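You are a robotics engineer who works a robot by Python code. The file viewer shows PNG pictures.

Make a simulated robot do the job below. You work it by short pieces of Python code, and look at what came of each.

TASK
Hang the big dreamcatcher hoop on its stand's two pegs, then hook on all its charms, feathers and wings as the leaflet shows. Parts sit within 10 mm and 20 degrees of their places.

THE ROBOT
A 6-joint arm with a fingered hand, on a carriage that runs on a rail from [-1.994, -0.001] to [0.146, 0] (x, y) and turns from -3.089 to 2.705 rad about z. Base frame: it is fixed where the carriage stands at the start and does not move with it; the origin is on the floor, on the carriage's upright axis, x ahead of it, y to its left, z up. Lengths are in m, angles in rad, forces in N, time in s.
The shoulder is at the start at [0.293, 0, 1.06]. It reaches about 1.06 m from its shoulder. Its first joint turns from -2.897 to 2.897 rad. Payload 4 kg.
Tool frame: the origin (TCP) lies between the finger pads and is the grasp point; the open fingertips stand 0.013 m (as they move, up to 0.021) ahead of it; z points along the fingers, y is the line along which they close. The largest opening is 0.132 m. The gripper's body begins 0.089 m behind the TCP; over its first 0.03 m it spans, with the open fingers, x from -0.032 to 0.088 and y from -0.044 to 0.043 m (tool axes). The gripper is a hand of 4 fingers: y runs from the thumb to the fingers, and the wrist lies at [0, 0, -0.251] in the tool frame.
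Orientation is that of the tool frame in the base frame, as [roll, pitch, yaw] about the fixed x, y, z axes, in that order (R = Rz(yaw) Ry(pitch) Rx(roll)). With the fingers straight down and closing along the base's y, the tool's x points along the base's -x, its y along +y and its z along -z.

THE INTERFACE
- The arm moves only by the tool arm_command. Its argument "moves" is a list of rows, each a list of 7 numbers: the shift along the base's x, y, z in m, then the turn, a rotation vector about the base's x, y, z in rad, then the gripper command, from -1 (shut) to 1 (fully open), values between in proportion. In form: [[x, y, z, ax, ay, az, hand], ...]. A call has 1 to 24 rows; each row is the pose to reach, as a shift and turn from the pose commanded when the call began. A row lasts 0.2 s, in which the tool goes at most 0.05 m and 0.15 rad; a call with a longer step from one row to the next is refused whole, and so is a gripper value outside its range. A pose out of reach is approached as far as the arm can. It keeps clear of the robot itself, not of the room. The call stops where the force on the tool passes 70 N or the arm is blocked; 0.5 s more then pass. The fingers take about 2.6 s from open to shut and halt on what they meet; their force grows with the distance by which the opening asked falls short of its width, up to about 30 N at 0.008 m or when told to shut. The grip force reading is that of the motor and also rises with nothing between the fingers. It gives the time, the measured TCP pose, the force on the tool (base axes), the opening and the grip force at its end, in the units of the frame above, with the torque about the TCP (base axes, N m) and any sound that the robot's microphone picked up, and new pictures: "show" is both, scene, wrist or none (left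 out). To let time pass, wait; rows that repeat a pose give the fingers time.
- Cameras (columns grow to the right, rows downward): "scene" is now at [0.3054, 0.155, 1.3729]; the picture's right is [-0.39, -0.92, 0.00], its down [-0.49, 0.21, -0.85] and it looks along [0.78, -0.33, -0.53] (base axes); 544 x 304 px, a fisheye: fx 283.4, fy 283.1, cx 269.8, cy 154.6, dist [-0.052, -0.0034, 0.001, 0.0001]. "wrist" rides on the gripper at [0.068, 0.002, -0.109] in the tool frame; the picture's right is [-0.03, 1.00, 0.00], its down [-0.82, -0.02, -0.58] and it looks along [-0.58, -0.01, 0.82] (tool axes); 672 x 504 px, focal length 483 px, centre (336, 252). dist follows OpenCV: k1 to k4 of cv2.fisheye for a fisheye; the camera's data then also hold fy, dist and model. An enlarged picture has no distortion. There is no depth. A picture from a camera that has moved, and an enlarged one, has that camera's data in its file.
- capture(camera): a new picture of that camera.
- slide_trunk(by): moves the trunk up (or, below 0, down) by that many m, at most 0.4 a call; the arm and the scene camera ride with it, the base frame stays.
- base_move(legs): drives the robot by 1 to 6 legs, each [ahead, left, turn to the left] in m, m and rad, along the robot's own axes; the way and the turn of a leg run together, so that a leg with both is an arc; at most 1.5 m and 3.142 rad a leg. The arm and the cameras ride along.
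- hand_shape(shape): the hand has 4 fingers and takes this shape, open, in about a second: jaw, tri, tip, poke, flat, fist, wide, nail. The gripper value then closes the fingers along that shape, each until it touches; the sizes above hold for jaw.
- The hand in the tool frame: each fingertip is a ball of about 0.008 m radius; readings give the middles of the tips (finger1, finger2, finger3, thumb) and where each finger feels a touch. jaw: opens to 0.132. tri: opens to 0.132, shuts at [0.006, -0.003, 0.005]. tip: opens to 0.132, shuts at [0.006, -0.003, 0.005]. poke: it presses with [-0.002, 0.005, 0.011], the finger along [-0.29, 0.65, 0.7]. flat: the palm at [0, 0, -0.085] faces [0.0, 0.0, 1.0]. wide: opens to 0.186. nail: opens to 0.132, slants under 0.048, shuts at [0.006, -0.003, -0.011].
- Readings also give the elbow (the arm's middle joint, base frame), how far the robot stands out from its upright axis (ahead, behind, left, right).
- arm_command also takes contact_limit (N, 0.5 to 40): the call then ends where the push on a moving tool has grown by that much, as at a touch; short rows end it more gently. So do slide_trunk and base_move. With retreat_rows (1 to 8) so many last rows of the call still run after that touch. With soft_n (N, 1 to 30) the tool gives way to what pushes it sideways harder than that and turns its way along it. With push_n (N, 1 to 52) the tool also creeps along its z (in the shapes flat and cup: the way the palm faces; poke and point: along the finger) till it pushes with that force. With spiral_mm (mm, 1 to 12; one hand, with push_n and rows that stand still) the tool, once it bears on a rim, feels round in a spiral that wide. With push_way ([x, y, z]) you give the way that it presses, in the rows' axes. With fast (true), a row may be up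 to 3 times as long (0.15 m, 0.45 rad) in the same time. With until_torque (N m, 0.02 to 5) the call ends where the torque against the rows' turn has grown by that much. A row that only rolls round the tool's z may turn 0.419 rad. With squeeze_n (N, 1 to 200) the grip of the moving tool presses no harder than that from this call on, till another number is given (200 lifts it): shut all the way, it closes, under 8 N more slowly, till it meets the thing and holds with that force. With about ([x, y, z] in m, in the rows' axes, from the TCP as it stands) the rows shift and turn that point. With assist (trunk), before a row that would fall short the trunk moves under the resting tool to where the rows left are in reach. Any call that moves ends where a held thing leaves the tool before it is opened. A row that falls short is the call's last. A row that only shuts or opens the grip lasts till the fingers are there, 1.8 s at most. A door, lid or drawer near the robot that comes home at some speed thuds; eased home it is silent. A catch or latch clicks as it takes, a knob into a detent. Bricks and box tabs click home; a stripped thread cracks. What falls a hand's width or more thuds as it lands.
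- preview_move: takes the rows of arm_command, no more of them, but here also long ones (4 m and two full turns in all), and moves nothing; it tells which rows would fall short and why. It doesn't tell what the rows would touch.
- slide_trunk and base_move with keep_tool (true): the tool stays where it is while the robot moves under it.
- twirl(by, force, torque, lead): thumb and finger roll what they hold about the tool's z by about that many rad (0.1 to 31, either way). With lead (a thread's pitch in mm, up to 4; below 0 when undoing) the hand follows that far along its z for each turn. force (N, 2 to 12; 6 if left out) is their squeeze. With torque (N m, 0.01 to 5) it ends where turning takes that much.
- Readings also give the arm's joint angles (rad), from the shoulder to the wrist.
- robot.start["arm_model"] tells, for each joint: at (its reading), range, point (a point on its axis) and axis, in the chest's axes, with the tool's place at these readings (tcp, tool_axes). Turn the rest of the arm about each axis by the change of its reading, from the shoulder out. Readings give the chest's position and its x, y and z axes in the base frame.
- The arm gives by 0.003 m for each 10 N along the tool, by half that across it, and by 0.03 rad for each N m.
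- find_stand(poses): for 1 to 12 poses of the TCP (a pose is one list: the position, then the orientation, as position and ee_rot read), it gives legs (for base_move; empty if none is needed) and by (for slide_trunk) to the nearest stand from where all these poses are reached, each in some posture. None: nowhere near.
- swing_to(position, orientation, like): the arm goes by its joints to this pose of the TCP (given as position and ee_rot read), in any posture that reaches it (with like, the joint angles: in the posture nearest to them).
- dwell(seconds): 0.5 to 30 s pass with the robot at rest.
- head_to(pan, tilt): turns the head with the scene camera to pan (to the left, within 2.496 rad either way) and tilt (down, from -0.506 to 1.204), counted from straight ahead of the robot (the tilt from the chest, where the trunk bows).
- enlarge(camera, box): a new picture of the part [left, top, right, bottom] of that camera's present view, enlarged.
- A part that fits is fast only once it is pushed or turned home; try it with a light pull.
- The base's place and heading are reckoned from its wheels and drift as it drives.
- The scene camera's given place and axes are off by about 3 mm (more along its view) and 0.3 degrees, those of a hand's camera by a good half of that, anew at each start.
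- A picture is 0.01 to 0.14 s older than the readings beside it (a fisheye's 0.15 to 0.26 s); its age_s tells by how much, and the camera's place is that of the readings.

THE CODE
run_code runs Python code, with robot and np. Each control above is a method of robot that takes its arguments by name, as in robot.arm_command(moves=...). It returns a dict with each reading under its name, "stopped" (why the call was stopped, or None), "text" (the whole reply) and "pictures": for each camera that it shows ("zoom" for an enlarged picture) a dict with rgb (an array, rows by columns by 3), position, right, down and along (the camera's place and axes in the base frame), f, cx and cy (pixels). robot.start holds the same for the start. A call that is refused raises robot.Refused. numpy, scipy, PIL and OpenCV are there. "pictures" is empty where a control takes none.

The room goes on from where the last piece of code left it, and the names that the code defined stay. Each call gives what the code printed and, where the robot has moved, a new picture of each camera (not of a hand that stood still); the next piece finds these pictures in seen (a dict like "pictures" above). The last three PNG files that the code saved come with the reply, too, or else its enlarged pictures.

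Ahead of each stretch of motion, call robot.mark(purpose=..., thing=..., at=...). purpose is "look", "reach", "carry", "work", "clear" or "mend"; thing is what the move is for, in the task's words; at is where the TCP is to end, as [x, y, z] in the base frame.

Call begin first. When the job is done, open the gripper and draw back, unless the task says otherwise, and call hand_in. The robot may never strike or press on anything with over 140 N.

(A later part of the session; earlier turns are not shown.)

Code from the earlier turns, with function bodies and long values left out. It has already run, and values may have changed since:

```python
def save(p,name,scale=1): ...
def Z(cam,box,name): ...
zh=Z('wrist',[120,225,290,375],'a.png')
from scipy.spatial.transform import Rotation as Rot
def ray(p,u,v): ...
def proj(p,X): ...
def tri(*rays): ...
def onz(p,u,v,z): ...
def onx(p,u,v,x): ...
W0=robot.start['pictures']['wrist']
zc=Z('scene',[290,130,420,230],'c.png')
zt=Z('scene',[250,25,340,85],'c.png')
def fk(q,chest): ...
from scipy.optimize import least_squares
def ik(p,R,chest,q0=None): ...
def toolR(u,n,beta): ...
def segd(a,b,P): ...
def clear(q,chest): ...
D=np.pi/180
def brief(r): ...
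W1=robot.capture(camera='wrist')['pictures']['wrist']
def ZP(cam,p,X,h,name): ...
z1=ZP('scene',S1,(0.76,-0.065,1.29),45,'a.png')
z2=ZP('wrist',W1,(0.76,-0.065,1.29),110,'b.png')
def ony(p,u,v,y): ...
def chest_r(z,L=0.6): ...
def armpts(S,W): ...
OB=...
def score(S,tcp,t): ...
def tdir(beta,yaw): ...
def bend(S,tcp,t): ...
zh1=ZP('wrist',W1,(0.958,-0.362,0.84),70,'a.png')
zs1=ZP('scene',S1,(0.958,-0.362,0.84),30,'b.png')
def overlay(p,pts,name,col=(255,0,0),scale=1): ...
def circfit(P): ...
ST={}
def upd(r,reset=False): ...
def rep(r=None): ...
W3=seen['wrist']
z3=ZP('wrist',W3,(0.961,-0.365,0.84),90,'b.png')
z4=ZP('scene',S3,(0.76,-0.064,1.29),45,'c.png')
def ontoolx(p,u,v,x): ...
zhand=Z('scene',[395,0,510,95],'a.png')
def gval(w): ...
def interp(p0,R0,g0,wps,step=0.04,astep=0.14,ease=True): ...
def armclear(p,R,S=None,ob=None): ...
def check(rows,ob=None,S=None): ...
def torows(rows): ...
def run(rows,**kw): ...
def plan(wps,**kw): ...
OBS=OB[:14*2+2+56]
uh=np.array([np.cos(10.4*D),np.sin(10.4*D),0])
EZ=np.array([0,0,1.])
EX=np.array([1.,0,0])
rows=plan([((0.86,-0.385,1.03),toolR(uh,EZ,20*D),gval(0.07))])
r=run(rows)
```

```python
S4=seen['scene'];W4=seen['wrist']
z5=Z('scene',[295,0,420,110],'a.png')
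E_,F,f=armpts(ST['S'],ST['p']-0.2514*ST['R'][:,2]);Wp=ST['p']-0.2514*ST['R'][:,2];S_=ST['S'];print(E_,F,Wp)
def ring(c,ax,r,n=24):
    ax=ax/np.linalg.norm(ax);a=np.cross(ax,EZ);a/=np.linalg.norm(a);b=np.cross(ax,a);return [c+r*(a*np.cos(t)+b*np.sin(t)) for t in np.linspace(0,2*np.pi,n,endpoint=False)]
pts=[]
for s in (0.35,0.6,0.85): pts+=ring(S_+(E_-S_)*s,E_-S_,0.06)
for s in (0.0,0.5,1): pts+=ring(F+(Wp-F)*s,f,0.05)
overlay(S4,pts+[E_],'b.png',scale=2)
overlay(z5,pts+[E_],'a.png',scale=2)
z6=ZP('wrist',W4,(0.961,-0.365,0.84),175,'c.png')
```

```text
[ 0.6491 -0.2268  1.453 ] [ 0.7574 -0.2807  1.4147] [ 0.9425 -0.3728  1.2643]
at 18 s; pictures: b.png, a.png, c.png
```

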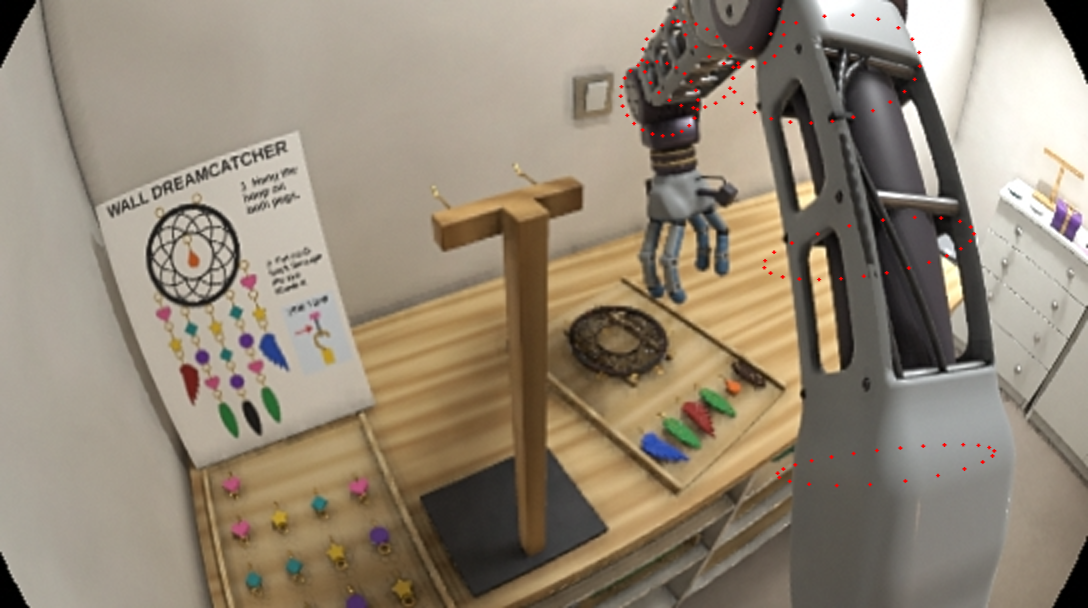

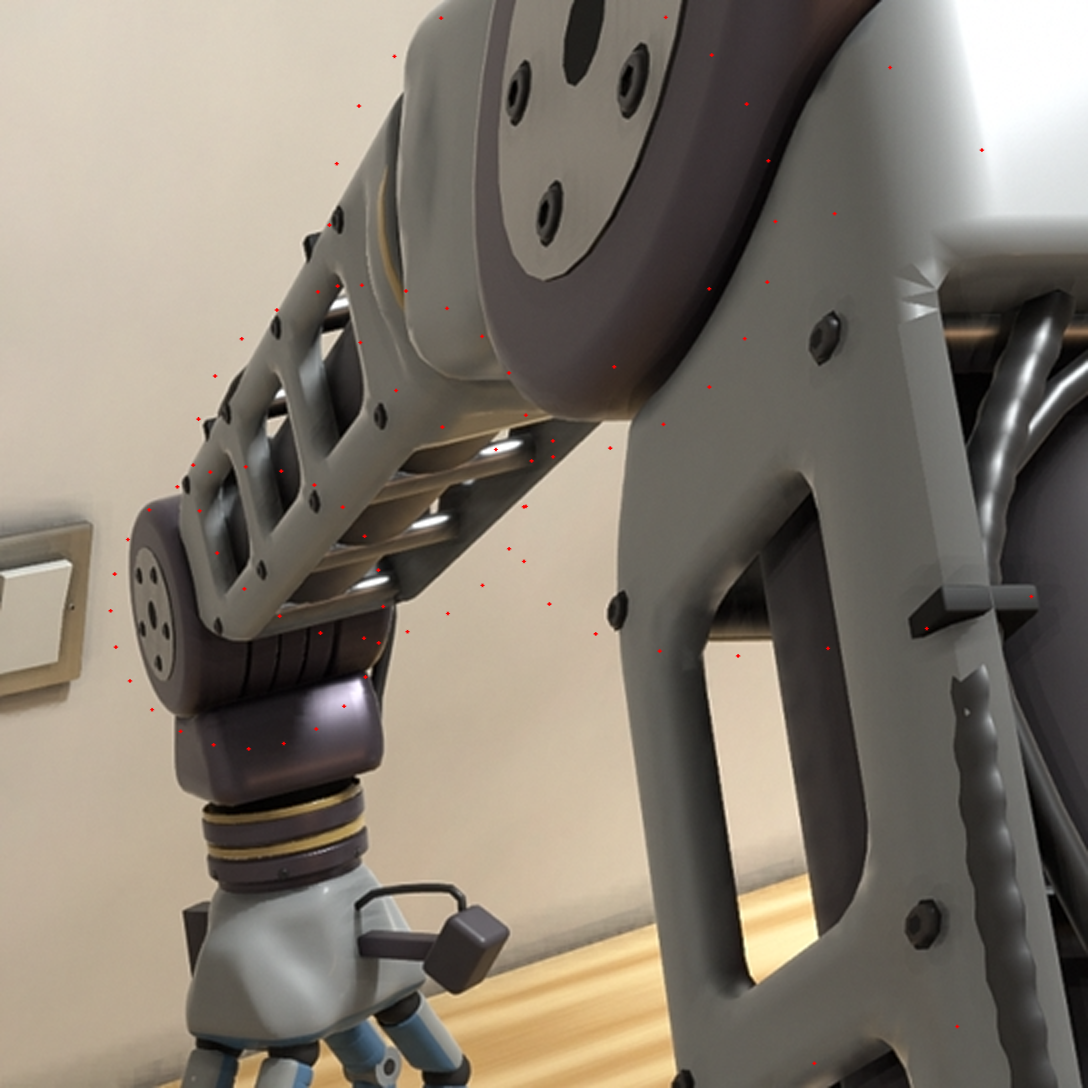

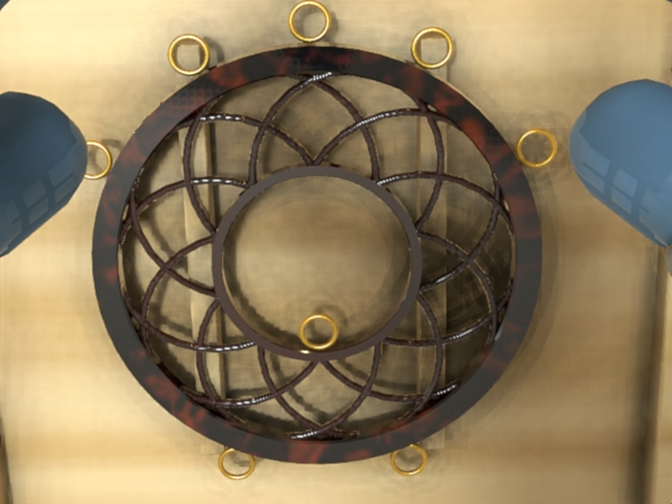

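```python
E2={}
for n,a,b in [('tL',(498,374),(408,459)),('tR',(349,446),(237,463)),('in',(363,316),(318,332)),('b1',(476,80),(537,147)),('b2',(339,52),(433,47)),('b3',(222,87),(309,21)),('b4',(136,164),(188,54))]:
    X,e=tri(ray(z3,*a),ray(z6,*b));E2[n]=X;print(n,X,np.round(e,4),onz(z6,*b,0.839))
print('outer',circfit([onz(z6,*v,0.845) for v in [(92,265),(120,150),(200,72),(312,46),(430,72),(510,145),(542,250),(510,365),(420,442),(320,463),(210,440),(125,365)]]))
print('inner',circfit([onz(z6,*v,0.842) for v in [(223,262),(250,200),(316,176),(385,200),(412,260),(385,325),(255,330)]]))
PIN=np.array([-0.018,0,0.005])
def tcp_for(pinch,R,pin=PIN): return np.array(pinch)-R@pin
def Sof(th,z,bx=0.1385): return np.array([bx+chest_r(z)*np.cos(th),chest_r(z)*np.sin(th),z])
print('chest_r(1.18)',chest_r(1.18))
for th in (-0.356,-0.5,-0.6,-0.7):
  for b in (30,36,40):
    R=toolR(uh,EZ,b*D);p=tcp_for((0.952,-0.307,0.836),R);print('pick',th,b,armclear(p,R,Sof(th,1.18),OBS))
for th in (-0.6,-0.3,0,0.3):
  for b in (36,40,44):
    R=toolR(EZ,EX,b*D);print('hang',th,b,[armclear(tcp_for(P,R),R,Sof(th,1.18),OBS) for P in ((0.81,-0.123,1.205),(0.783,-0.123,1.195))])
for v,x in (((103,157),0.028),((610,143),0.028),((126,287),-0.008),((566,280),-0.008)): print(ontoolx(W4,*v,x))
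```

```text
tL [ 1.0578 -0.3186  0.8173] [0.0009 0.0009] [ 1.0424 -0.3239  0.839 ]
tR [ 1.0687 -0.3883  0.8207] [0.0013 0.0013] [ 1.0546 -0.3895  0.839 ]
in [ 1.0009 -0.3648  0.8274] [0.0014 0.0014] [ 0.994 -0.367  0.839]
b1 [ 0.9145 -0.297   0.8265] [0.0011 0.0011] [ 0.9107 -0.3016  0.839 ]
b2 [ 0.8831 -0.3421  0.8292] [0.0011 0.0011] [ 0.8811 -0.3447  0.839 ]
b3 [ 0.8804 -0.3869  0.83  ] [0.0012 0.0012] [ 0.8788 -0.3882  0.839 ]
b4 [ 0.8978 -0.4273  0.8332] [0.0011 0.0011] [ 0.8966 -0.4277  0.839 ]
outer (array([ 0.9657, -0.372 ]), np.float64(0.08136792071976985))
inner (array([ 0.9662, -0.3716]), np.float64(0.03454826549021892))
chest_r(1.18) 0.2274542802232895
pick -0.356 30 [0.0693 0.0782 0.1652 1.3992 0.7493]
pick -0.356 36 [0.0835 0.0907 0.1811 1.5792 0.7722]
pick -0.356 40 [0.0923 0.1127 0.1964 1.7153 0.7871]
pick -0.5 30 [0.0861 0.0915 0.1708 1.4274 0.7546]
pick -0.5 36 [0.1013 0.106  0.1875 1.617  0.7779]
pick -0.5 40 [0.1112 0.1293 0.2047 1.7678 0.7931]
pick -0.6 30 [0.0985 0.102  0.1753 1.4615 0.7618]
pick -0.6 36 [0.1181 0.1214 0.1938 1.6649 0.7853]
pick -0.6 40 None
pick -0.7 30 [0.1125 0.1138 0.1798 1.5102 0.7716]
pick -0.7 36 [0.1364 0.1443 0.2021 1.7437 0.7953]
pick -0.7 40 None
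hang -0.6 36 [array([0.1439, 0.155 , 0.1355, 2.1413, 0.7201]), array([0.1657, 0.1788, 0.1312, 2.0557, 0.6915])]
hang -0.6 40 [array([0.1575, 0.1697, 0.1446, 2.0765, 0.7138]), array([0.1789, 0.1933, 0.1388, 1.9938, 0.6852])]
hang -0.6 44 [array([0.1714, 0.185 , 0.1532, 2.0098, 0.7068]), array([0.1921, 0.2083, 0.1458, 1.9301, 0.6781])]
hang -0.3 36 [array([0.143 , 0.1695, 0.1466, 2.0723, 0.6935]), array([0.1613, 0.1896, 0.1391, 1.9951, 0.665 ])]
hang -0.3 40 [array([0.1555, 0.1832, 0.1543, 2.0111, 0.6875]), array([0.1735, 0.2032, 0.1456, 1.9361, 0.6589])]
hang -0.3 44 [array([0.1682, 0.1973, 0.1615, 1.9482, 0.6806]), array([0.1857, 0.2173, 0.1514, 1.8756, 0.652 ])]
hang 0 36 [array([0.1391, 0.1689, 0.148 , 2.0586, 0.6924]), array([0.157 , 0.1883, 0.1399, 1.9824, 0.6643])]
hang 0 40 [array([0.1515, 0.1822, 0.1554, 1.9984, 0.6865]), array([0.169 , 0.2016, 0.1461, 1.9242, 0.6583])]
hang 0 44 [array([0.1639, 0.196 , 0.1623, 1.9364, 0.6798]), array([0.181 , 0.2154, 0.1518, 1.8645, 0.6516])]
hang 0.3 36 [array([0.1342, 0.15  , 0.14  , 2.0998, 0.717 ]), array([0.1548, 0.1722, 0.1337, 2.0179, 0.6894])]
hang 0.3 40 [array([0.1475, 0.1642, 0.1481, 2.0383, 0.7111]), array([0.1676, 0.1863, 0.1406, 1.9587, 0.6835])]
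hang 0.3 44 [array([0.161 , 0.1789, 0.1558, 1.9748, 0.7045]), array([0.1805, 0.2007, 0.1469, 1.8977, 0.6769])]
[ 0.028  -0.0492 -0.018 ]
[ 0.028   0.0535 -0.0174]
[-0.008  -0.0554 -0.0156]
[-0.008   0.0539 -0.0165]
at 18 s; pictures: none, as the robot has not moved
```

```python
def corr(p,cam,c,drift=None):
    q=dict(p);Rc=np.c_[p['right'],p['down'],p['along']];pos=np.array(p['position'])+Rc@c[:3];Rc=Rc@Rot.from_rotvec(c[3:6]).as_matrix()
    if drift is not None:
        Rz=Rot.from_rotvec([0,0,drift[2]]).as_matrix();pos=Rz@pos+np.array([drift[0],drift[1],0]);Rc=Rz@Rc
    q['position']=pos;q['right'],q['down'],q['along']=Rc.T;return q
z7=ZP('scene',S4,(0.961,-0.365,0.84),32,'a.png')
obs=[]
names=['tL','tR','in','b1','b2','b3','b4','b5']
def add(p,cam,ep,d):
    for k,v in d.items(): obs.append((p,cam,ep,k,np.array(v,float)))
add(zc,'s',0,dict(zip(names,[(71,160),(122,140),(136,174),(124,237),(185,244),(228,234),(251,213),(248,182)])))
add(zh,'w',0,dict(zip(names,[(487,409),(336,434),(364,327),(500,162),(372,100),(253,97),(157,138),(108,229)])))
add(zh1,'w',0,dict(zip(names,[(486,435),(319,465),(355,331),(508,125),(374,50),(247,47),(141,96),(82,207)])))
add(zs1,'s',0,dict(zip(names,[(139,230),(228,190),(241,255),(208,368),(302,378),(371,357),(414,320),(420,264)])))
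add(z3,'w',1,dict(zip(names,[(498,374),(349,446),(363,316),(476,80),(339,52),(222,87),(136,164),(101,280)])))
add(z6,'w',1,dict(zip(names[:7],[(408,459),(237,463),(318,332),(537,147),(433,47),(309,21),(188,54)])))
add(zt,'s',0,{'pL':(49,206),'pR':(244,191),'c1':(262,217),'c2':(325,210),'bR':(407,195)})
add(z1,'s',0,{'pL':(191,202),'pR':(330,172),'c1':(315,253),'c2':(360,244),'bR':(426,206),'nL':(199,220),'nR':(337,190)})
add(z2,'w',0,{'pL':(450,344),'pR':(187,351),'c1':(436,68),'c2':(335,69),'bR':(137,157),'nL':(452,304),'nR':(188,310)})
add(z4,'s',1,{'pL':(110,271),'pR':(346,211),'c1':(362,375),'c2':(441,352),'bR':(539,269),'nL':(125,304),'nR':(361,241)})
def BA():
    keys=sorted({o[3] for o in obs});X0=[tri(*[ray(o[0],*o[4]) for o in obs if o[3]==k])[0] for k in keys];ne=max(o[2] for o in obs)
    def f(x):
        cs,cw=x[:6],x[6:12];dr=x[12:12+3*ne].reshape(-1,3);X=dict(zip(keys,x[12+3*ne:].reshape(-1,3)));res=[];cache={}
        for p,cam,ep,k,uv in obs:
            if id(p) not in cache: cache[id(p)]=corr(p,cam,cs if cam=='s' else cw,None if ep==0 else dr[ep-1])
            q=cache[id(p)];dist=np.linalg.norm(X[k]-q['position']);sig=np.hypot(1.2,p['f']*0.0005/dist)
            res+=list((proj(q,X[k])-uv)/sig)
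        return np.r_[res,cs/[.002,.002,.003,.003,.003,.003],cw/[.0012,.0012,.002,.002,.002,.002],(dr/[.004,.004,.005]).ravel()]
    s=least_squares(f,np.r_[np.zeros(12+3*ne),np.ravel(X0)]);x=s.x
    print('rms',np.sqrt(np.mean(s.fun**2)),'cs',x[:6],'cw',x[6:12],'drift',x[12:12+3*ne])
    return x[:6],x[6:12],x[12:12+3*ne].reshape(-1,3),dict(zip(keys,x[12+3*ne:].reshape(-1,3)))
CS,CW,DR,XP=BA()
for k,v in XP.items(): print(k,v)
print({a:b for a,b in W4.items() if a!='rgb'}); print(ST['R'].T@(W4['position']-ST['p']),ST['R'].T@W4['along'])
r=robot.capture(camera='wrist');print(r['text'])
```

```text
rms 0.4523255493654145 cs [ 0.001  -0.0005 -0.0005 -0.0014 -0.0016  0.0008] cw [-0.0007  0.0014 -0.0019 -0.0022 -0.003  -0.0008] drift [-0.0001  0.0012 -0.0012]
b1 [ 0.915  -0.2993  0.8296]
b2 [ 0.8843 -0.3441  0.8295]
b3 [ 0.8818 -0.389   0.8298]
b4 [ 0.9003 -0.4301  0.8297]
b5 [ 0.9447 -0.4607  0.8303]
bR [ 0.7281 -0.1198  1.2961]
c1 [ 0.7027 -0.0563  1.2985]
c2 [ 0.7037 -0.0775  1.2978]
in [ 1.0015 -0.3672  0.8297]
nL [ 0.7859 -0.0301  1.2836]
nR [ 0.7863 -0.0995  1.2839]
pL [ 0.7955 -0.0302  1.2884]
pR [ 0.7961 -0.0998  1.2887]
tL [ 1.0522 -0.3222  0.8287]
tR [ 1.064  -0.3905  0.8305]
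{'position': array([ 0.8317, -0.3933,  1.1546]), 'right': array([-0.1535,  0.9881, -0.0047]), 'down': array([0.954 , 0.1494, 0.2599]), 'along': array([ 0.2575,  0.0353, -0.9656]), 'f': 483.0, 'cx': 336.0, 'cy': 252.0, 'age_s': 0.117}
[ 0.0678 -0.0008 -0.1095] [-0.5775 -0.0145  0.8162]
taken
at 18 s; pictures: a.png
```

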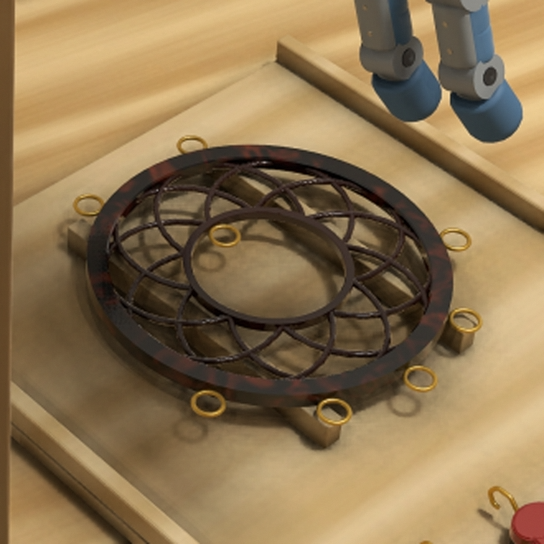

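```python
add(z7,'s',1,dict(zip(names,[(88,205),(191,145),(225,235),(208,403),(335,411),(420,378),(465,320),(455,239)])))
CS,CW,DR,XP=BA()
R00=Rot.from_euler('xyz',robot.start['ee_rot']).as_matrix();CAMP=R00.T@(W0['position']-np.array(robot.start['position']));CAMR=R00.T@np.c_[W0['right'],W0['down'],W0['along']];print(CAMP,CAMR)
def toolpose(w):
    Rc=np.c_[w['right'],w['down'],w['along']];R=Rc@CAMR.T;U,_,Vt=np.linalg.svd(R);R=U@Vt;return np.array(w['position'])-R@CAMP,R
def now():
    w=robot.capture(camera='wrist')['pictures']['wrist'];ST['p'],ST['R']=toolpose(w);return w
for w in (W1,W3,W4,now()):
    p,R=toolpose(w);print(p,Rot.from_matrix(R).as_euler('xyz'))
print('cmd',ST['cp'],Rot.from_matrix(ST['cR']).as_euler('xyz'))
print('fk',fk(ST['q'],np.zeros(3))[0])
def C(p): return corr(p,0,CS if p.get('model')=='fisheye' or p['rgb'].shape[1]==544 else CW)
for n in names: print(n,XP[n],onz(C(z6),*dict(zip(names,[(408,459),(237,463),(318,332),(537,147),(433,47),(309,21),(188,54),(92,160)]))[n],0.830))
for z in (0.834,0.836,0.838):
  print(z,'outer',circfit([onz(C(z6),*v,z) for v in [(92,265),(120,150),(200,72),(312,46),(430,72),(510,145),(542,250),(510,365),(420,442),(320,463),(210,440),(125,365)]]),circfit([onz(C(z7),*v,z) for v in [(87,262),(125,185),(265,145),(400,180),(454,265),(420,345),(290,392),(130,345)]]))
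print('inner',circfit([onz(C(z6),*v,0.833) for v in [(223,262),(250,200),(316,176),(385,200),(412,260),(385,325),(255,330)]]))
print('rail foot',tri(ray(C(z7),329,447),ray(C(zs1),293,407),ray(C(zc),180,262)))
```

```text
rms 0.47480166505498056 cs [ 0.0007 -0.0004 -0.0004 -0.0013 -0.0018  0.0017] cw [-0.0007  0.0016 -0.0017 -0.0021 -0.0027 -0.0009] drift [-0.0004  0.0008 -0.0005]
[ 0.0682  0.0015 -0.109 ] [[-0.0256 -0.8167 -0.5765]
 [ 0.9997 -0.0226 -0.0125]
 [-0.0029 -0.5765  0.817 ]]
[ 0.5966 -0.1812  1.4704] [-3.1396  0.0008 -3.1406]
[ 0.636  -0.3762  1.3408] [-3.1384  0.0029  2.7867]
[ 0.858  -0.3898  1.0288] [ 3.1401 -0.3517 -2.9619]
[ 0.858  -0.3898  1.0288] [ 3.1401 -0.3517 -2.9619]
cmd [ 0.86  -0.385  1.03 ] [ 3.1416 -0.3491 -2.9601]
fk [ 0.5762 -0.1141 -0.1506]
tL [ 1.0522 -0.3218  0.829 ] [ 1.052  -0.3226  0.83  ]
tR [ 1.0643 -0.3901  0.8304] [ 1.0648 -0.3906  0.83  ]
in [ 1.0014 -0.3669  0.83  ] [ 1.0019 -0.3673  0.83  ]
b1 [ 0.9151 -0.2991  0.8297] [ 0.9154 -0.2997  0.83  ]
b2 [ 0.8843 -0.3439  0.8298] [ 0.8848 -0.3443  0.83  ]
b3 [ 0.8819 -0.3888  0.8299] [ 0.8825 -0.3894  0.83  ]
b4 [ 0.9005 -0.4298  0.8297] [ 0.9009 -0.4303  0.83  ]
b5 [ 0.9451 -0.4605  0.8302] [ 0.9459 -0.4606  0.83  ]
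0.834 outer (array([ 0.9735, -0.3724]), np.float64(0.08492381024688773)) (array([ 0.9744, -0.3738]), np.float64(0.08553979722553902))
0.836 outer (array([ 0.9726, -0.3725]), np.float64(0.08439744042871969)) (array([ 0.9728, -0.3724]), np.float64(0.08527580846600159))
0.838 outer (array([ 0.9718, -0.3727]), np.float64(0.08387107061054482)) (array([ 0.9711, -0.371 ]), np.float64(0.08501181970644198))
inner (array([ 0.9731, -0.3721]), np.float64(0.035819007384618406))
rail foot (array([ 0.8799, -0.3381,  0.814 ]), [0.0021012553882154314, 0.0013022497009942003, 0.0010134836442728357])
at 18 s; pictures: none, as the robot has not moved
```

```python
lat=np.cross(EZ,(Wp-S_)*[1,1,0]);lat/=np.linalg.norm(lat)
def online(p,u,v,P,d):
    o,r_=ray(p,u,v);A=np.c_[d,-r_];s=np.linalg.lstsq(A,o-P,rcond=None)[0];return s[0],np.linalg.norm(P+d*s[0]-o-r_*s[1])
print('elbow face',online(z5,292,14,E_,lat),'wrist face',online(z5,76,307,Wp,lat))
def onplane(p,u,v,P,n):
    o,d=ray(p,u,v);return o+d*((P-o)@n)/(d@n)
for h in (0.06,0.07):
    print(h,[np.linalg.norm(onplane(z5,*v,E_+lat*h,lat)-E_-lat*h) for v in [(272,140),(240,110),(270,207),(250,180)]])
print('wrist r',[np.linalg.norm(onplane(z5,*v,Wp+lat*0.045,lat)-Wp-lat*0.045) for v in [(82,358),(70,252)]])
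def dense_stand():
    P=[]
    for x in (0.726,0.749):
        for z in (1.298,1.274): P+=[[x,y,z] for y in np.linspace(-0.121,-0.009,15)]
    for x in (0.703,0.726):
        for y in (-0.055,-0.078): P+=[[x,y,z] for z in np.linspace(0.82,1.299,40)]
    for y in (-0.030,-0.0997): P+=[[x,y,1.289] for x in (0.765,0.78,0.796)]
    return np.array(P)
DS=dense_stand()
def boxd(a,b,lat,hw,hh,P):
    ax=b-a;L=np.linalg.norm(ax);ax=ax/L;n=np.cross(ax,lat);d=P-a
    return np.sqrt(np.maximum(0,np.maximum(-d@ax,d@ax-L))**2+np.maximum(0,abs(d@lat)-hw)**2+np.maximum(0,abs(d@n)-hh)**2).min()
def cyld(c,lat,hl,r,P):
    d=P-c;l=d@lat;rad=np.linalg.norm(d-np.outer(l,lat),axis=1);return np.hypot(np.maximum(0,abs(l)-hl),np.maximum(0,rad-r)).min()
def gap(p,R,S,P):
    W=p-0.2514*R[:,2];a=armpts(S,W)
    if a is None: return np.array([-1,-1,-1,-1,9,9.])
    E_,F,f=a;lat=np.cross(EZ,(W-S)*[1,1,0]);lat/=np.linalg.norm(lat)
    return np.array([boxd(S,E_,lat,0.048,0.045,P),cyld(E_,lat,0.068,0.05,P),min(segd(F,W,P)-0.048,segd(E_,F,P)-0.055),segd(W,W+0.12*R[:,2],P)-0.055,np.arccos(f@R[:,2]),np.linalg.norm(W-S)])
PH=np.array([0.9727,-0.3724,0.830])+0.0602*np.array([-uh[1],uh[0],0])
for th in (-0.356,-0.45,-0.55):
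  for b in (33,36):
    R=toolR(uh,EZ,b*D);S=Sof(th,1.18)+np.array([np.cos(th),np.sin(th),0])*0.0055
    print(th,b,[gap(tcp_for(PH+[0,0,h],R),R,S,DS) for h in (0,0.04,0.1)])
```

```text
elbow face (np.float64(0.04946242995347212), np.float64(0.005045531490893302)) wrist face (np.float64(0.034561368185641386), np.float64(0.001504135655251461))
0.06 [np.float64(0.039756911306847116), np.float64(0.019962551253210503), np.float64(0.05750867637936143), np.float64(0.04196746881295624)]
0.07 [np.float64(0.060543519575097994), np.float64(0.032501046535303516), np.float64(0.07449634547659444), np.float64(0.05673546307265899)]
wrist r [np.float64(0.08374122154964946), np.float64(0.040069735184241395)]
-0.356 33 [array([0.0164, 0.0055, 0.0342, 0.315 , 1.507 , 0.7673]), array([0.0159, 0.0023, 0.0224, 0.315 , 1.5343, 0.7618]), array([0.0159, 0.    , 0.0183, 0.315 , 1.5936, 0.7575])]
-0.356 36 [array([0.028 , 0.0253, 0.0462, 0.3193, 1.6041, 0.7787]), array([0.0134, 0.    , 0.0274, 0.3193, 1.6252, 0.7729]), array([0.0134, 0.    , 0.0176, 0.3193, 1.6785, 0.7681])]
-0.45 33 [array([0.0281, 0.0142, 0.0434, 0.315 , 1.5262, 0.7703]), array([0.0271, 0.0071, 0.0314, 0.315 , 1.5527, 0.7648]), array([0.0271, 0.0071, 0.0275, 0.315 , 1.6113, 0.7605])]
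-0.45 36 [array([0.0385, 0.0304, 0.0559, 0.3193, 1.6273, 0.7818]), array([0.0247, 0.0103, 0.037 , 0.3193, 1.6467, 0.7761]), array([0.0247, 0.0047, 0.0262, 0.3193, 1.6989, 0.7712])]
-0.55 33 [array([0.0417, 0.0264, 0.0555, 0.315 , 1.5612, 0.7763]), array([0.0385, 0.0185, 0.042 , 0.315 , 1.5854, 0.7708]), array([0.0385, 0.0185, 0.0378, 0.315 , 1.6424, 0.7665])]
-0.55 36 [array([0.0549, 0.044 , 0.0707, 0.3193, 1.6709, 0.7879]), array([0.0376, 0.0218, 0.0499, 0.3193, 1.6858, 0.7822]), array([0.0363, 0.0163, 0.0359, 0.3193, 1.7352, 0.7774])]
at 18 s; pictures: none, as the robot has not moved
```

```python
def gap(p,R,S,P):
    W=p-0.2514*R[:,2];a=armpts(S,W)
    if a is None: return np.array([-1,-1,-1,-1,9,9.])
    E_,F,f=a;lat=np.cross(EZ,(W-S)*[1,1,0]);lat/=np.linalg.norm(lat)
    return np.array([boxd(S,E_,lat,0.046,0.045,P),cyld(E_,lat,0.056,0.05,P),min(segd(F,W,P)-0.045,segd(E_,F,P)-0.052),segd(W,W+0.12*R[:,2],P)-0.05,np.arccos(f@R[:,2]),np.linalg.norm(W-S)])
def check(rows,P=None,S=None,quiet=False):
    c=np.array([gap(p,R,ST['S'] if S is None else S,DS if P is None else P) for p,R,g in rows])
    if not quiet: print(len(rows),'rows; gaps upper/elbow/fore/hand',c[:,:4].min(0),'bend %.2f..%.2f reach %.3f'%(c[:,4].min(),c[:,4].max(),c[:,5].max()))
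    return c
robot.mark(purpose='reach',thing='hoop',at=list(map(float,tcp_for(PH,toolR(uh,EZ,35*D)))))
r=robot.base_move(legs=[[0,0,-0.19]],keep_tool=True);upd(r,True);rep()
Rh=toolR(uh,EZ,35*D)
rows=plan([(tcp_for(PH+[-0.01,-0.01,0.075],Rh),Rh,gval(0.066)),(tcp_for(PH+[0,0,0.04],Rh),Rh,gval(0.066),0.02)])
c=check(rows);print(robot.preview_move(moves=torows(rows))['text'])
assert c[:,:4].min()>0.02
r=run(rows);rep();print(r['fingertips'],'cmd',ST['cp'])
```

```text
t 20.6 stop None p [0.8551, -0.391, 1.0299] F [-0.1, 0.1, 0.6] w 0.0693 gf 0.0 
  q [-0.152, 0.778, 0.0, 1.419, -0.199, 1.246, -2.053] chest [0.3382, -0.1211, 1.1813] elbow [0.6367, -0.2484, 1.4539] base [0.1419, -0.0006, -0.554]
6 rows; gaps upper/elbow/fore/hand [0.0386 0.0301 0.0449 0.2684] bend 1.31..1.65 reach 0.778
every row is in reach
fingertips at the last pose, as now bent (base frame): [[0.926, -0.277, 0.89], [0.955, -0.272, 0.869], [0.97, -0.354, 0.869], [0.941, -0.361, 0.89]]
t 22.3 stop None p [0.9521, -0.3157, 0.8838] F [-0.6, 0.2, -0.1] w 0.0657 gf 0.0 
  q [-0.333, 1.37, 0.0, 0.675, -0.223, 1.672, -1.923] chest [0.3381, -0.1211, 1.1813] elbow [0.7525, -0.2123, 1.2271] base [0.1419, -0.0006, -0.554]
[[0.0182, 0.0411, 0.005], [-0.0189, 0.041, 0.0059], [-0.0189, -0.0409, 0.0051], [0.0185, -0.0411, 0.0049]] cmd [ 0.9502 -0.3153  0.8844]
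at 22 s; pictures: scene, wrist
```

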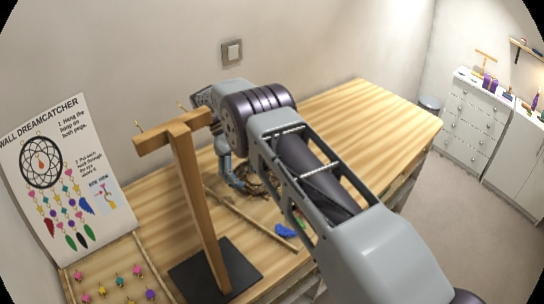

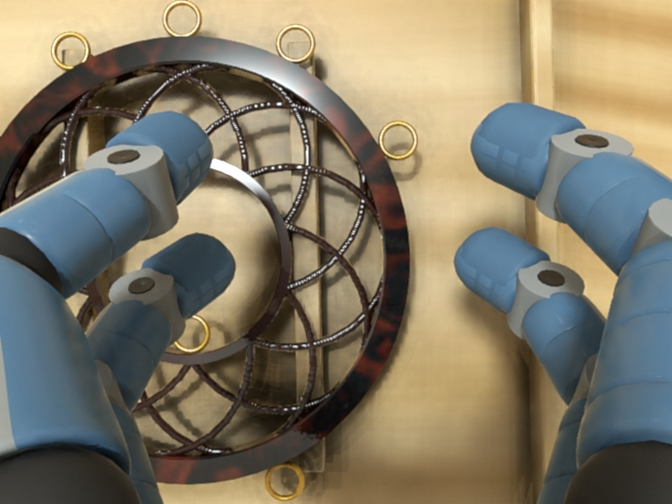

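```python
def toolcam(p):
    """the wrist picture p with its camera expressed in the tool frame"""
    q=dict(p);q['position']=CAMP+CAMR@CW[:3];Rc=CAMR@Rot.from_rotvec(CW[3:]).as_matrix();q['right'],q['down'],q['along']=Rc.T;return q
def pnp(q,M,uv,p0,R0,prior=None):
    M=np.array(M,float);uv=np.array(uv,float)
    def f(x):
        R=Rot.from_rotvec(x[3:]).as_matrix()@R0;r=np.ravel([proj(q,p0+x[:3]+R@m)-u for m,u in zip(M,uv)])
        return r if prior is None else np.r_[r,x/prior]
    s=least_squares(f,np.zeros(6));return p0+s.x[:3],Rot.from_rotvec(s.x[3:]).as_matrix()@R0,np.sqrt(np.mean(s.fun[:uv.size]**2))
def frame(u,n): u=np.array(u,float);n=np.array(n,float);return np.c_[np.cross(u,n),u,n]   # columns r,u,n
HC=np.array([0.9727,-0.3724,0.830]);FH=frame(uh,EZ)
HM={n:FH.T@(XP[n]-HC) for n in names}
for n in names: print(n,HM[n])
HM={'tL':[-0.0347,0.0865,0],'tR':[0.0347,0.0865,0],'in':[0,0.0292,0],'b1':[-0.082,-0.0431,0],'b2':[-0.0438,-0.0815,0],'b3':[0,-0.0922,0],'b4':[0.0438,-0.0815,0],'b5':[0.082,-0.0431,0]}
W5=seen['wrist'];q=toolcam(W5)
d={'b1':(398,140),'b2':(296,43),'b3':(182,18),'b4':(71,50),'in':(190,333),'tL':(285,482)}
pt,Rt,e=pnp(q,[HM[k] for k in d],list(d.values()),ST['R'].T@(HC-ST['p']),ST['R'].T@FH)
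print('hoop in base by reading',ST['p']+ST['R']@pt,(ST['R']@Rt).T,e)
print('hoop in base by cmd',ST['cp']+ST['cR']@pt)
pts=[]
for t in ST['r']['fingertips']:
    t=np.array(t);v=t-q['position'];v/=np.linalg.norm(v);pts+=ring(t,v+[1e-3,0,0],0.008,20)+[t]
overlay(q,pts,'a.png',scale=2)
```

```text
tL [-0.0354  0.0873 -0.001 ]
tR [0.034  0.0869 0.0004]
in [-0.0003  0.0292 -0.    ]
b1 [-0.0825 -0.0434 -0.0003]
b2 [-0.044  -0.0818 -0.0002]
b3 [-0.0003 -0.0923 -0.0001]
b4 [ 0.0435 -0.0814 -0.0003]
b5 [ 0.0817 -0.0431  0.0002]
hoop in base by reading [ 0.9721 -0.3719  0.8291] [[ 0.183  -0.9831  0.0058]
 [ 0.983   0.183   0.0117]
 [-0.0126  0.0035  0.9999]] 0.5395060336717903
hoop in base by cmd [ 0.9707 -0.3714  0.8299]
at 22 s; pictures: a.png
```

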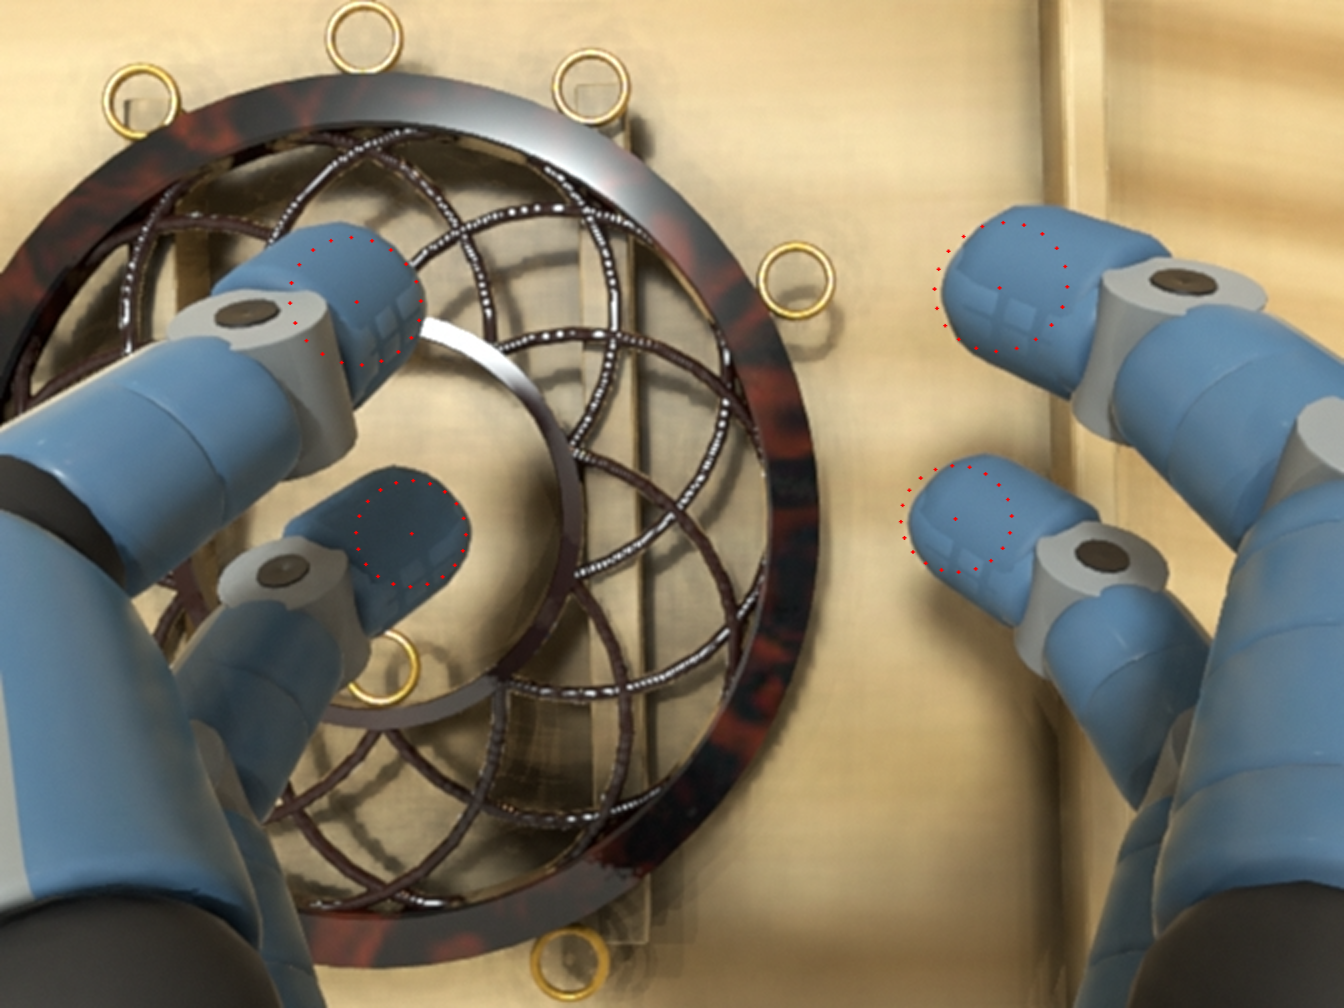

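```python
hc=ST['cp']+ST['cR']@pt;ph=hc+0.0602*np.array([-uh[1],uh[0],0]);ph[2]=hc[2]-0.001
tg=tcp_for(ph,Rh)
r=run(plan([(tg+[0,0,0.015],Rh,gval(0.066),0.025),(tg,Rh,gval(0.066),0.008)]),contact_limit=8);rep()
if not r['stopped']:
    r=run([(tg,Rh,gval(0.039))]*3);print(r['text'])
```

```text
t 24.3 stop None p [0.9494, -0.3132, 0.842] F [0.2, 0.5, -0.3] w 0.0657 gf 0.1 
  q [-0.333, 1.436, 0.0, 0.648, -0.223, 1.634, -1.916] chest [0.3382, -0.1212, 1.1813] elbow [0.7551, -0.2135, 1.1975] base [0.1419, -0.0006, -0.554]
t: 26.2
position: [0.9489, -0.3142, 0.8431]
ee_rot: [3.14, -0.615, -2.963]
contact_force: [0.5, -0.4, 1.7]
mean force: [0.1, 0.02, 0.14]
moment: [-0.01, 0.01, 0.02]
width: 0.0392
gripper_force: 0.0
shape: tip
fingertips: [[0.0173, 0.0267, 0.0054], [-0.0183, 0.0293, 0.0065], [-0.0178, -0.0299, 0.006], [0.0185, -0.0272, 0.0052]]
touch: [-, [-0.018, 0.0235, 0.0054], [-0.0181, -0.0239, 0.0058], -]
joint angles: [-0.333, 1.435, 0.0, 0.648, -0.223, 1.634, -1.916]
elbow: [0.7523, -0.2129, 1.1953]
joints allow a turn about the tool's z of: [4.887, -1.047]
trunk travel left (down, up): [-0.495, 0.133]
robot x, y, heading: [0.142, -0.0006, -0.554]
stands out: [1.027, 2.082, 0.312, 1.35]
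chest position: [0.3381, -0.1212, 1.1813]
chest axes: [[0.852, -0.5235, 0.0], [0.5235, 0.852, 0.0], [0.0, 0.0, 1.0]]
head pan, tilt: [-0.152, 0.7]
at 26 s; pictures: scene, wrist
```

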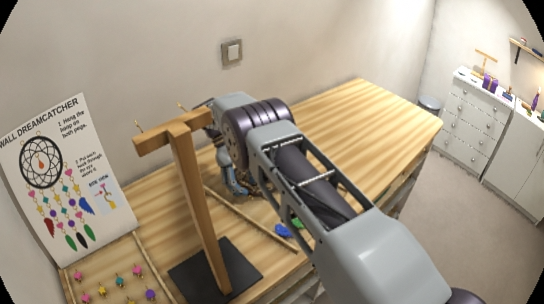

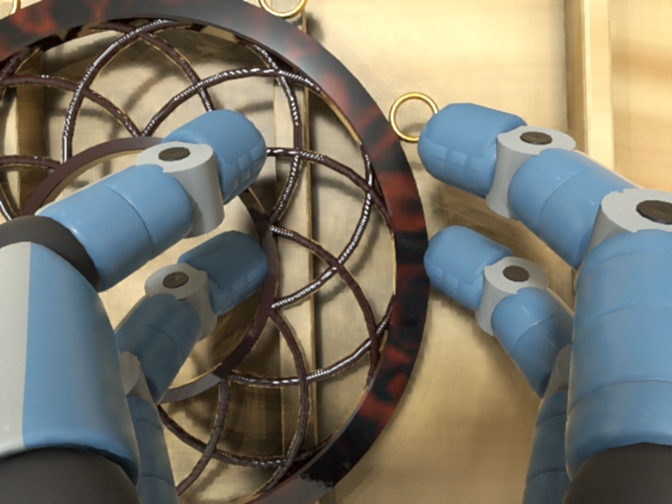

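```python
r=run([(tg,Rh,gval(0.031))]*2);print(r['width'],r['gripper_force'],r['fingertips'],r.get('touch'))
robot.mark(purpose='carry',thing='hoop',at=[0.80,-0.123,1.21])
rows=plan([(tg+[0,0,0.012],Rh,ST['g'],0.006),(tg+[-0.005,0,0.05],Rh,ST['g'],0.02)]);check(rows)
r=run(rows+rows[-1:]*2);print(r['text'])
```

```text
0.0326 0.1 [[0.0176, 0.0225, 0.0044], [-0.0185, 0.0301, 0.0065], [-0.0179, -0.0295, 0.0068], [0.018, -0.0234, 0.0049]] [None, [-0.018, 0.0239, 0.0072], [-0.0175, -0.024, 0.0069], None]
4 rows; gaps upper/elbow/fore/hand [0.0386 0.0289 0.0423 0.3167] bend 1.62..1.62 reach 0.780
t: 29.2
position: [0.9433, -0.3141, 0.8936]
ee_rot: [3.138, -0.614, -2.961]
contact_force: [-0.2, -0.9, 0.2]
mean force: [0.08, 0.14, -0.63]
moment: [0.06, 0.02, -0.04]
width: 0.0325
gripper_force: 0.1
shape: tip
fingertips: [[0.0176, 0.0225, 0.0044], [-0.0183, 0.0283, 0.0061], [-0.0177, -0.0291, 0.0064], [0.018, -0.0234, 0.0049]]
touch: [-, [-0.0176, 0.0241, 0.0061], [-0.0184, -0.024, 0.0061], -]
joint angles: [-0.33, 1.311, 0.0, 0.78, -0.223, 1.627, -1.916]
elbow: [0.7461, -0.2114, 1.2499]
joints allow a turn about the tool's z of: [4.887, -1.047]
trunk travel left (down, up): [-0.495, 0.133]
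robot x, y, heading: [0.1419, -0.0006, -0.554]
stands out: [1.021, 2.082, 0.308, 1.35]
chest position: [0.3382, -0.1212, 1.1813]
chest axes: [[0.852, -0.5235, 0.0], [0.5235, 0.852, 0.0], [0.0, 0.0, 1.0]]
head pan, tilt: [-0.152, 0.7]
at 29 s; pictures: scene, wrist
```

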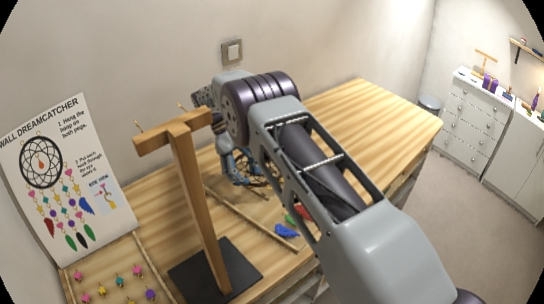

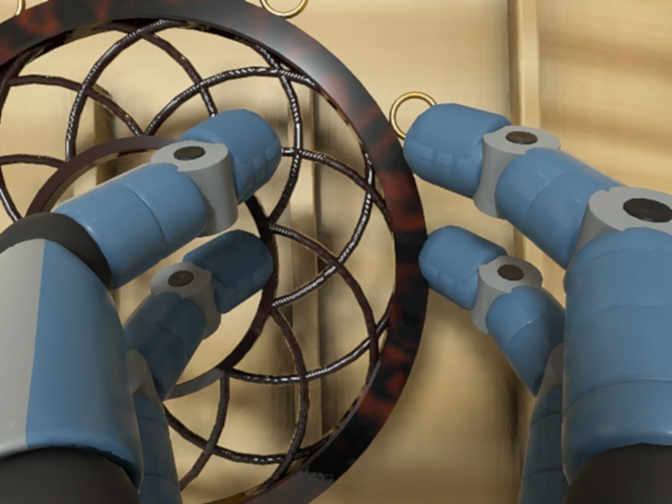

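```python
XH=0.786;YC=-0.0648;ZC=1.1925
HOOP=np.array([[XH+s*0.006,YC+0.0845*np.cos(a),ZC+0.0845*np.sin(a)] for a in np.linspace(0,2*np.pi,48) for s in (-1,1)])
STR=np.array([[XH,YC+s*0.097,z] for s in (-1,1) for z in np.linspace(0.95,1.15,15)]+[[XH,YC+s*0.057,z] for s in (-1,1) for z in np.linspace(0.86,1.0,10)])
ALL=np.r_[DS,HOOP,STR]
def hangR(beta,psi,pitch=0):
    n=np.array([np.cos(psi),np.sin(psi),0]);return toolR(EZ,n,beta+pitch)
def Sof(th,z,bx=0.141): r_=chest_r(z)+0.005*np.sin(np.pi*np.clip((z-1.06)/0.249,0,1));return np.array([bx+r_*np.cos(th),r_*np.sin(th),z])
TG={'oL1':(0.082,1.117),'oL2':(0.082,1.065),'oR1':(-0.082,1.117),'oR2':(-0.082,1.065),'L3':(0.044,0.975),'R1':(-0.044,1.08),'R2':(-0.044,1.027),'R3':(-0.044,0.975),'M2':(0,1.016),'M3':(0,0.964)}
TF={'wL':(0.082,1.01),'wR':(-0.082,1.01),'fL':(0.044,0.92),'fM':(0,0.91),'fR':(-0.044,0.92),'drop':(0,1.19)}
def g1(S,dy,z,b,ps):
    R=hangR(b*D,ps*D);o=[gap(tcp_for((XH+d*np.cos(ps*D),YC+dy+d*np.sin(ps*D),z),R),R,S,ALL) for d in (-0.003,0.03)];o=np.array(o)
    return -1 if o[:,4].max()>1.98 or o[:,5].max()>0.79 else o[:,:4].min()
for th in (0,0.2,0.35):
  for zt_ in (1.12,1.18,1.22):
    S=Sof(th,zt_)
    for ps in (0,15,25,35):
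        print(th,zt_,ps,' '.join('%s %.0f(%d)'%(k,*max((1000*g1(S,*v,b,ps),b) for b in (30,40,50))) for k,v in {**TG,**TF}.items()))
```

```text
0 1.12 0 oL1 57(40) oL2 43(50) oR1 51(40) oR2 35(50) L3 8(50) R1 42(50) R2 21(50) R3 7(50) M2 20(50) M3 7(50) wL 29(50) wR 14(50) fL -6(50) fM -8(50) fR -7(50) drop 43(50)
0 1.12 15 oL1 57(40) oL2 55(40) oR1 55(40) oR2 35(40) L3 24(50) R1 42(50) R2 21(50) R3 7(50) M2 20(40) M3 4(50) wL 46(50) wR 17(40) fL 13(50) fM -9(50) fR -6(50) drop 52(40)
0 1.12 25 oL1 57(40) oL2 58(40) oR1 49(40) oR2 33(50) L3 39(50) R1 35(50) R2 16(40) R3 3(40) M2 29(40) M3 14(40) wL 43(50) wR 14(50) fL 20(50) fM 1(50) fR -10(50) drop 47(40)
0 1.12 35 oL1 68(30) oL2 56(30) oR1 42(50) oR2 21(50) L3 34(40) R1 35(30) R2 23(30) R3 11(40) M2 42(40) M3 23(40) wL 55(40) wR 4(40) fL 31(50) fM 15(50) fR -1(30) drop 37(40)
0 1.18 0 oL1 57(40) oL2 53(40) oR1 57(40) oR2 43(50) L3 15(50) R1 49(50) R2 29(50) R3 13(50) M2 29(50) M3 14(50) wL 37(50) wR 23(50) fL -1(50) fM -5(50) fR -4(50) drop 58(40)
0 1.18 15 oL1 61(30) oL2 60(40) oR1 58(40) oR2 42(40) L3 30(50) R1 51(50) R2 30(50) R3 15(50) M2 27(40) M3 11(50) wL 46(50) wR 25(40) fL 17(50) fM -5(50) fR -2(50) drop 52(40)
0 1.18 25 oL1 69(30) oL2 58(40) oR1 58(40) oR2 39(50) L3 40(50) R1 43(50) R2 24(40) R3 8(40) M2 35(40) M3 19(40) wL 52(40) wR 23(50) fL 32(50) fM 5(50) fR -5(50) drop 47(40)
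0 1.18 35 oL1 68(30) oL2 66(30) oR1 49(40) oR2 29(50) L3 43(40) R1 42(30) R2 29(30) R3 16(40) M2 44(40) M3 35(40) wL 55(40) wR 11(40) fL 31(50) fM 19(50) fR -1(40) drop 46(30)
0 1.22 0 oL1 57(40) oL2 52(40) oR1 57(40) oR2 43(50) L3 14(50) R1 49(50) R2 29(50) R3 11(50) M2 29(50) M3 12(50) wL 37(50) wR 22(50) fL -8(50) fM -13(50) fR -10(50) drop 58(40)
0 1.22 15 oL1 66(30) oL2 60(40) oR1 58(40) oR2 42(40) L3 29(50) R1 53(50) R2 31(50) R3 13(50) M2 25(50) M3 9(50) wL 46(40) wR 22(50) fL 13(50) fM -11(50) fR -9(50) drop 52(40)
0 1.22 25 oL1 69(30) oL2 58(40) oR1 59(40) oR2 39(50) L3 40(50) R1 46(50) R2 23(50) R3 6(50) M2 34(40) M3 16(50) wL 58(40) wR 23(50) fL 30(50) fM 1(50) fR -9(50) drop 47(40)
0 1.22 35 oL1 68(30) oL2 66(30) oR1 51(40) oR2 32(50) L3 43(40) R1 43(40) R2 26(30) R3 13(40) M2 44(40) M3 33(40) wL 57(30) wR 10(50) fL 31(50) fM 16(50) fR -5(50) drop 46(30)
0.2 1.12 0 oL1 57(40) oL2 50(40) oR1 48(40) oR2 30(50) L3 10(50) R1 42(50) R2 21(50) R3 8(50) M2 15(50) M3 0(50) wL 35(50) wR 8(50) fL -3(50) fM -18(50) fR -6(50) drop 43(50)
0.2 1.12 15 oL1 58(30) oL2 60(40) oR1 53(40) oR2 35(50) L3 32(50) R1 38(50) R2 16(50) R3 0(50) M2 23(40) M3 7(40) wL 46(50) wR 17(50) fL 20(50) fM -6(40) fR -15(50) drop 52(40)
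0.2 1.12 25 oL1 69(30) oL2 61(30) oR1 45(40) oR2 28(50) L3 40(50) R1 34(50) R2 18(40) R3 5(40) M2 36(40) M3 18(40) wL 58(40) wR 7(50) fL 34(50) fM 9(50) fR -10(30) drop 47(40)
0.2 1.12 35 oL1 68(30) oL2 66(30) oR1 42(50) oR2 20(30) L3 49(30) R1 41(30) R2 31(30) R3 18(40) M2 44(40) M3 38(40) wL 66(30) wR 6(30) fL 42(40) fM 18(50) fR 2(40) drop 46(30)
0.2 1.18 0 oL1 57(40) oL2 56(40) oR1 57(40) oR2 39(50) L3 15(50) R1 49(50) R2 27(50) R3 12(50) M2 24(50) M3 8(50) wL 40(50) wR 16(50) fL -1(50) fM -14(50) fR -5(50) drop 58(40)
0.2 1.18 15 oL1 68(30) oL2 60(40) oR1 58(40) oR2 41(40) L3 35(50) R1 47(50) R2 25(50) R3 8(50) M2 28(40) M3 11(50) wL 51(40) wR 22(50) fL 23(50) fM -4(50) fR -9(50) drop 52(40)
0.2 1.18 25 oL1 69(30) oL2 67(30) oR1 55(40) oR2 38(50) L3 42(40) R1 42(50) R2 24(40) R3 8(40) M2 40(40) M3 25(40) wL 58(40) wR 17(50) fL 37(50) fM 10(50) fR -7(50) drop 47(40)
0.2 1.18 35 oL1 68(30) oL2 66(30) oR1 49(40) oR2 27(50) L3 50(30) R1 46(30) R2 34(30) R3 20(40) M2 46(30) M3 42(40) wL 66(30) wR 10(40) fL 43(40) fM 21(50) fR 5(40) drop 46(30)
0.2 1.22 0 oL1 57(40) oL2 55(40) oR1 57(40) oR2 41(50) L3 13(50) R1 49(50) R2 27(50) R3 9(50) M2 24(50) M3 6(50) wL 40(50) wR 16(50) fL -7(50) fM -23(50) fR -11(50) drop 58(40)
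0.2 1.22 15 oL1 68(30) oL2 60(40) oR1 58(40) oR2 41(50) L3 33(50) R1 50(50) R2 26(50) R3 7(50) M2 25(40) M3 9(50) wL 53(40) wR 21(50) fL 19(50) fM -10(50) fR -16(50) drop 52(40)
0.2 1.22 25 oL1 69(30) oL2 68(30) oR1 57(40) oR2 39(50) L3 43(40) R1 44(50) R2 22(40) R3 4(50) M2 37(40) M3 21(40) wL 58(40) wR 18(50) fL 34(50) fM 6(50) fR -11(50) drop 47(40)
0.2 1.22 35 oL1 68(30) oL2 66(30) oR1 50(40) oR2 29(50) L3 47(30) R1 45(40) R2 30(30) R3 17(40) M2 47(30) M3 38(40) wL 66(30) wR 9(40) fL 41(40) fM 18(50) fR -0(40) drop 46(30)
0.35 1.12 0 oL1 57(40) oL2 53(40) oR1 42(50) oR2 25(50) L3 11(50) R1 40(50) R2 20(50) R3 1(50) M2 9(50) M3 -7(50) wL 39(50) wR 2(50) fL -2(50) fM -26(50) fR -23(50) drop 43(50)
0.35 1.12 15 oL1 57(40) oL2 60(40) oR1 46(40) oR2 32(50) L3 36(50) R1 34(50) R2 11(50) R3 -6(50) M2 24(40) M3 9(40) wL 59(40) wR 10(50) fL 25(50) fM -0(40) fR -23(50) drop 52(40)
0.35 1.12 25 oL1 69(30) oL2 69(30) oR1 43(50) oR2 23(50) L3 53(40) R1 33(40) R2 18(40) R3 5(40) M2 40(40) M3 28(40) wL 68(30) wR 1(40) fL 36(40) fM 13(50) fR -8(40) drop 47(40)
0.35 1.12 35 oL1 68(30) oL2 66(30) oR1 42(50) oR2 21(30) L3 53(30) R1 45(30) R2 34(30) R3 22(30) M2 54(30) M3 40(40) wL 66(30) wR 7(30) fL 53(30) fM 29(40) fR 9(40) drop 46(30)
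0.35 1.18 0 oL1 57(40) oL2 56(40) oR1 50(40) oR2 33(50) L3 14(50) R1 46(50) R2 25(50) R3 10(50) M2 18(50) M3 -0(50) wL 42(50) wR 9(50) fL -2(50) fM -24(50) fR -17(50) drop 43(50)
0.35 1.18 15 oL1 68(30) oL2 60(40) oR1 56(40) oR2 39(50) L3 38(50) R1 43(50) R2 20(50) R3 1(50) M2 27(40) M3 10(50) wL 60(40) wR 20(50) fL 26(50) fM -5(40) fR -18(50) drop 52(40)
0.35 1.18 25 oL1 69(30) oL2 69(30) oR1 51(40) oR2 33(50) L3 53(40) R1 40(50) R2 22(40) R3 6(40) M2 41(40) M3 28(40) wL 65(30) wR 10(50) fL 37(50) fM 12(50) fR -10(50) drop 47(40)
0.35 1.18 35 oL1 68(30) oL2 66(30) oR1 47(40) oR2 25(40) L3 53(30) R1 47(30) R2 36(30) R3 22(40) M2 55(30) M3 42(40) wL 66(30) wR 8(30) fL 51(30) fM 28(40) fR 9(40) drop 46(30)
0.35 1.22 0 oL1 57(40) oL2 54(40) oR1 51(40) oR2 35(50) L3 11(50) R1 47(50) R2 24(50) R3 6(50) M2 18(50) M3 -2(50) wL 40(50) wR 9(50) fL -8(50) fM -32(50) fR -20(50) drop 43(50)
0.35 1.22 15 oL1 68(30) oL2 60(40) oR1 58(40) oR2 40(50) L3 35(50) R1 46(50) R2 21(50) R3 1(50) M2 23(40) M3 7(50) wL 54(40) wR 18(50) fL 21(50) fM -11(50) fR -23(50) drop 52(40)
0.35 1.22 25 oL1 69(30) oL2 69(30) oR1 53(40) oR2 36(50) L3 44(40) R1 42(50) R2 19(40) R3 1(40) M2 38(40) M3 23(40) wL 58(40) wR 12(50) fL 33(50) fM 8(50) fR -14(50) drop 47(40)
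0.35 1.22 35 oL1 68(30) oL2 66(30) oR1 48(40) oR2 27(50) L3 53(30) R1 45(30) R2 32(30) R3 18(40) M2 49(30) M3 38(40) wL 66(30) wR 6(40) fL 47(30) fM 21(40) fR 2(40) drop 46(30)
at 29 s; pictures: none, as the robot has not moved
```

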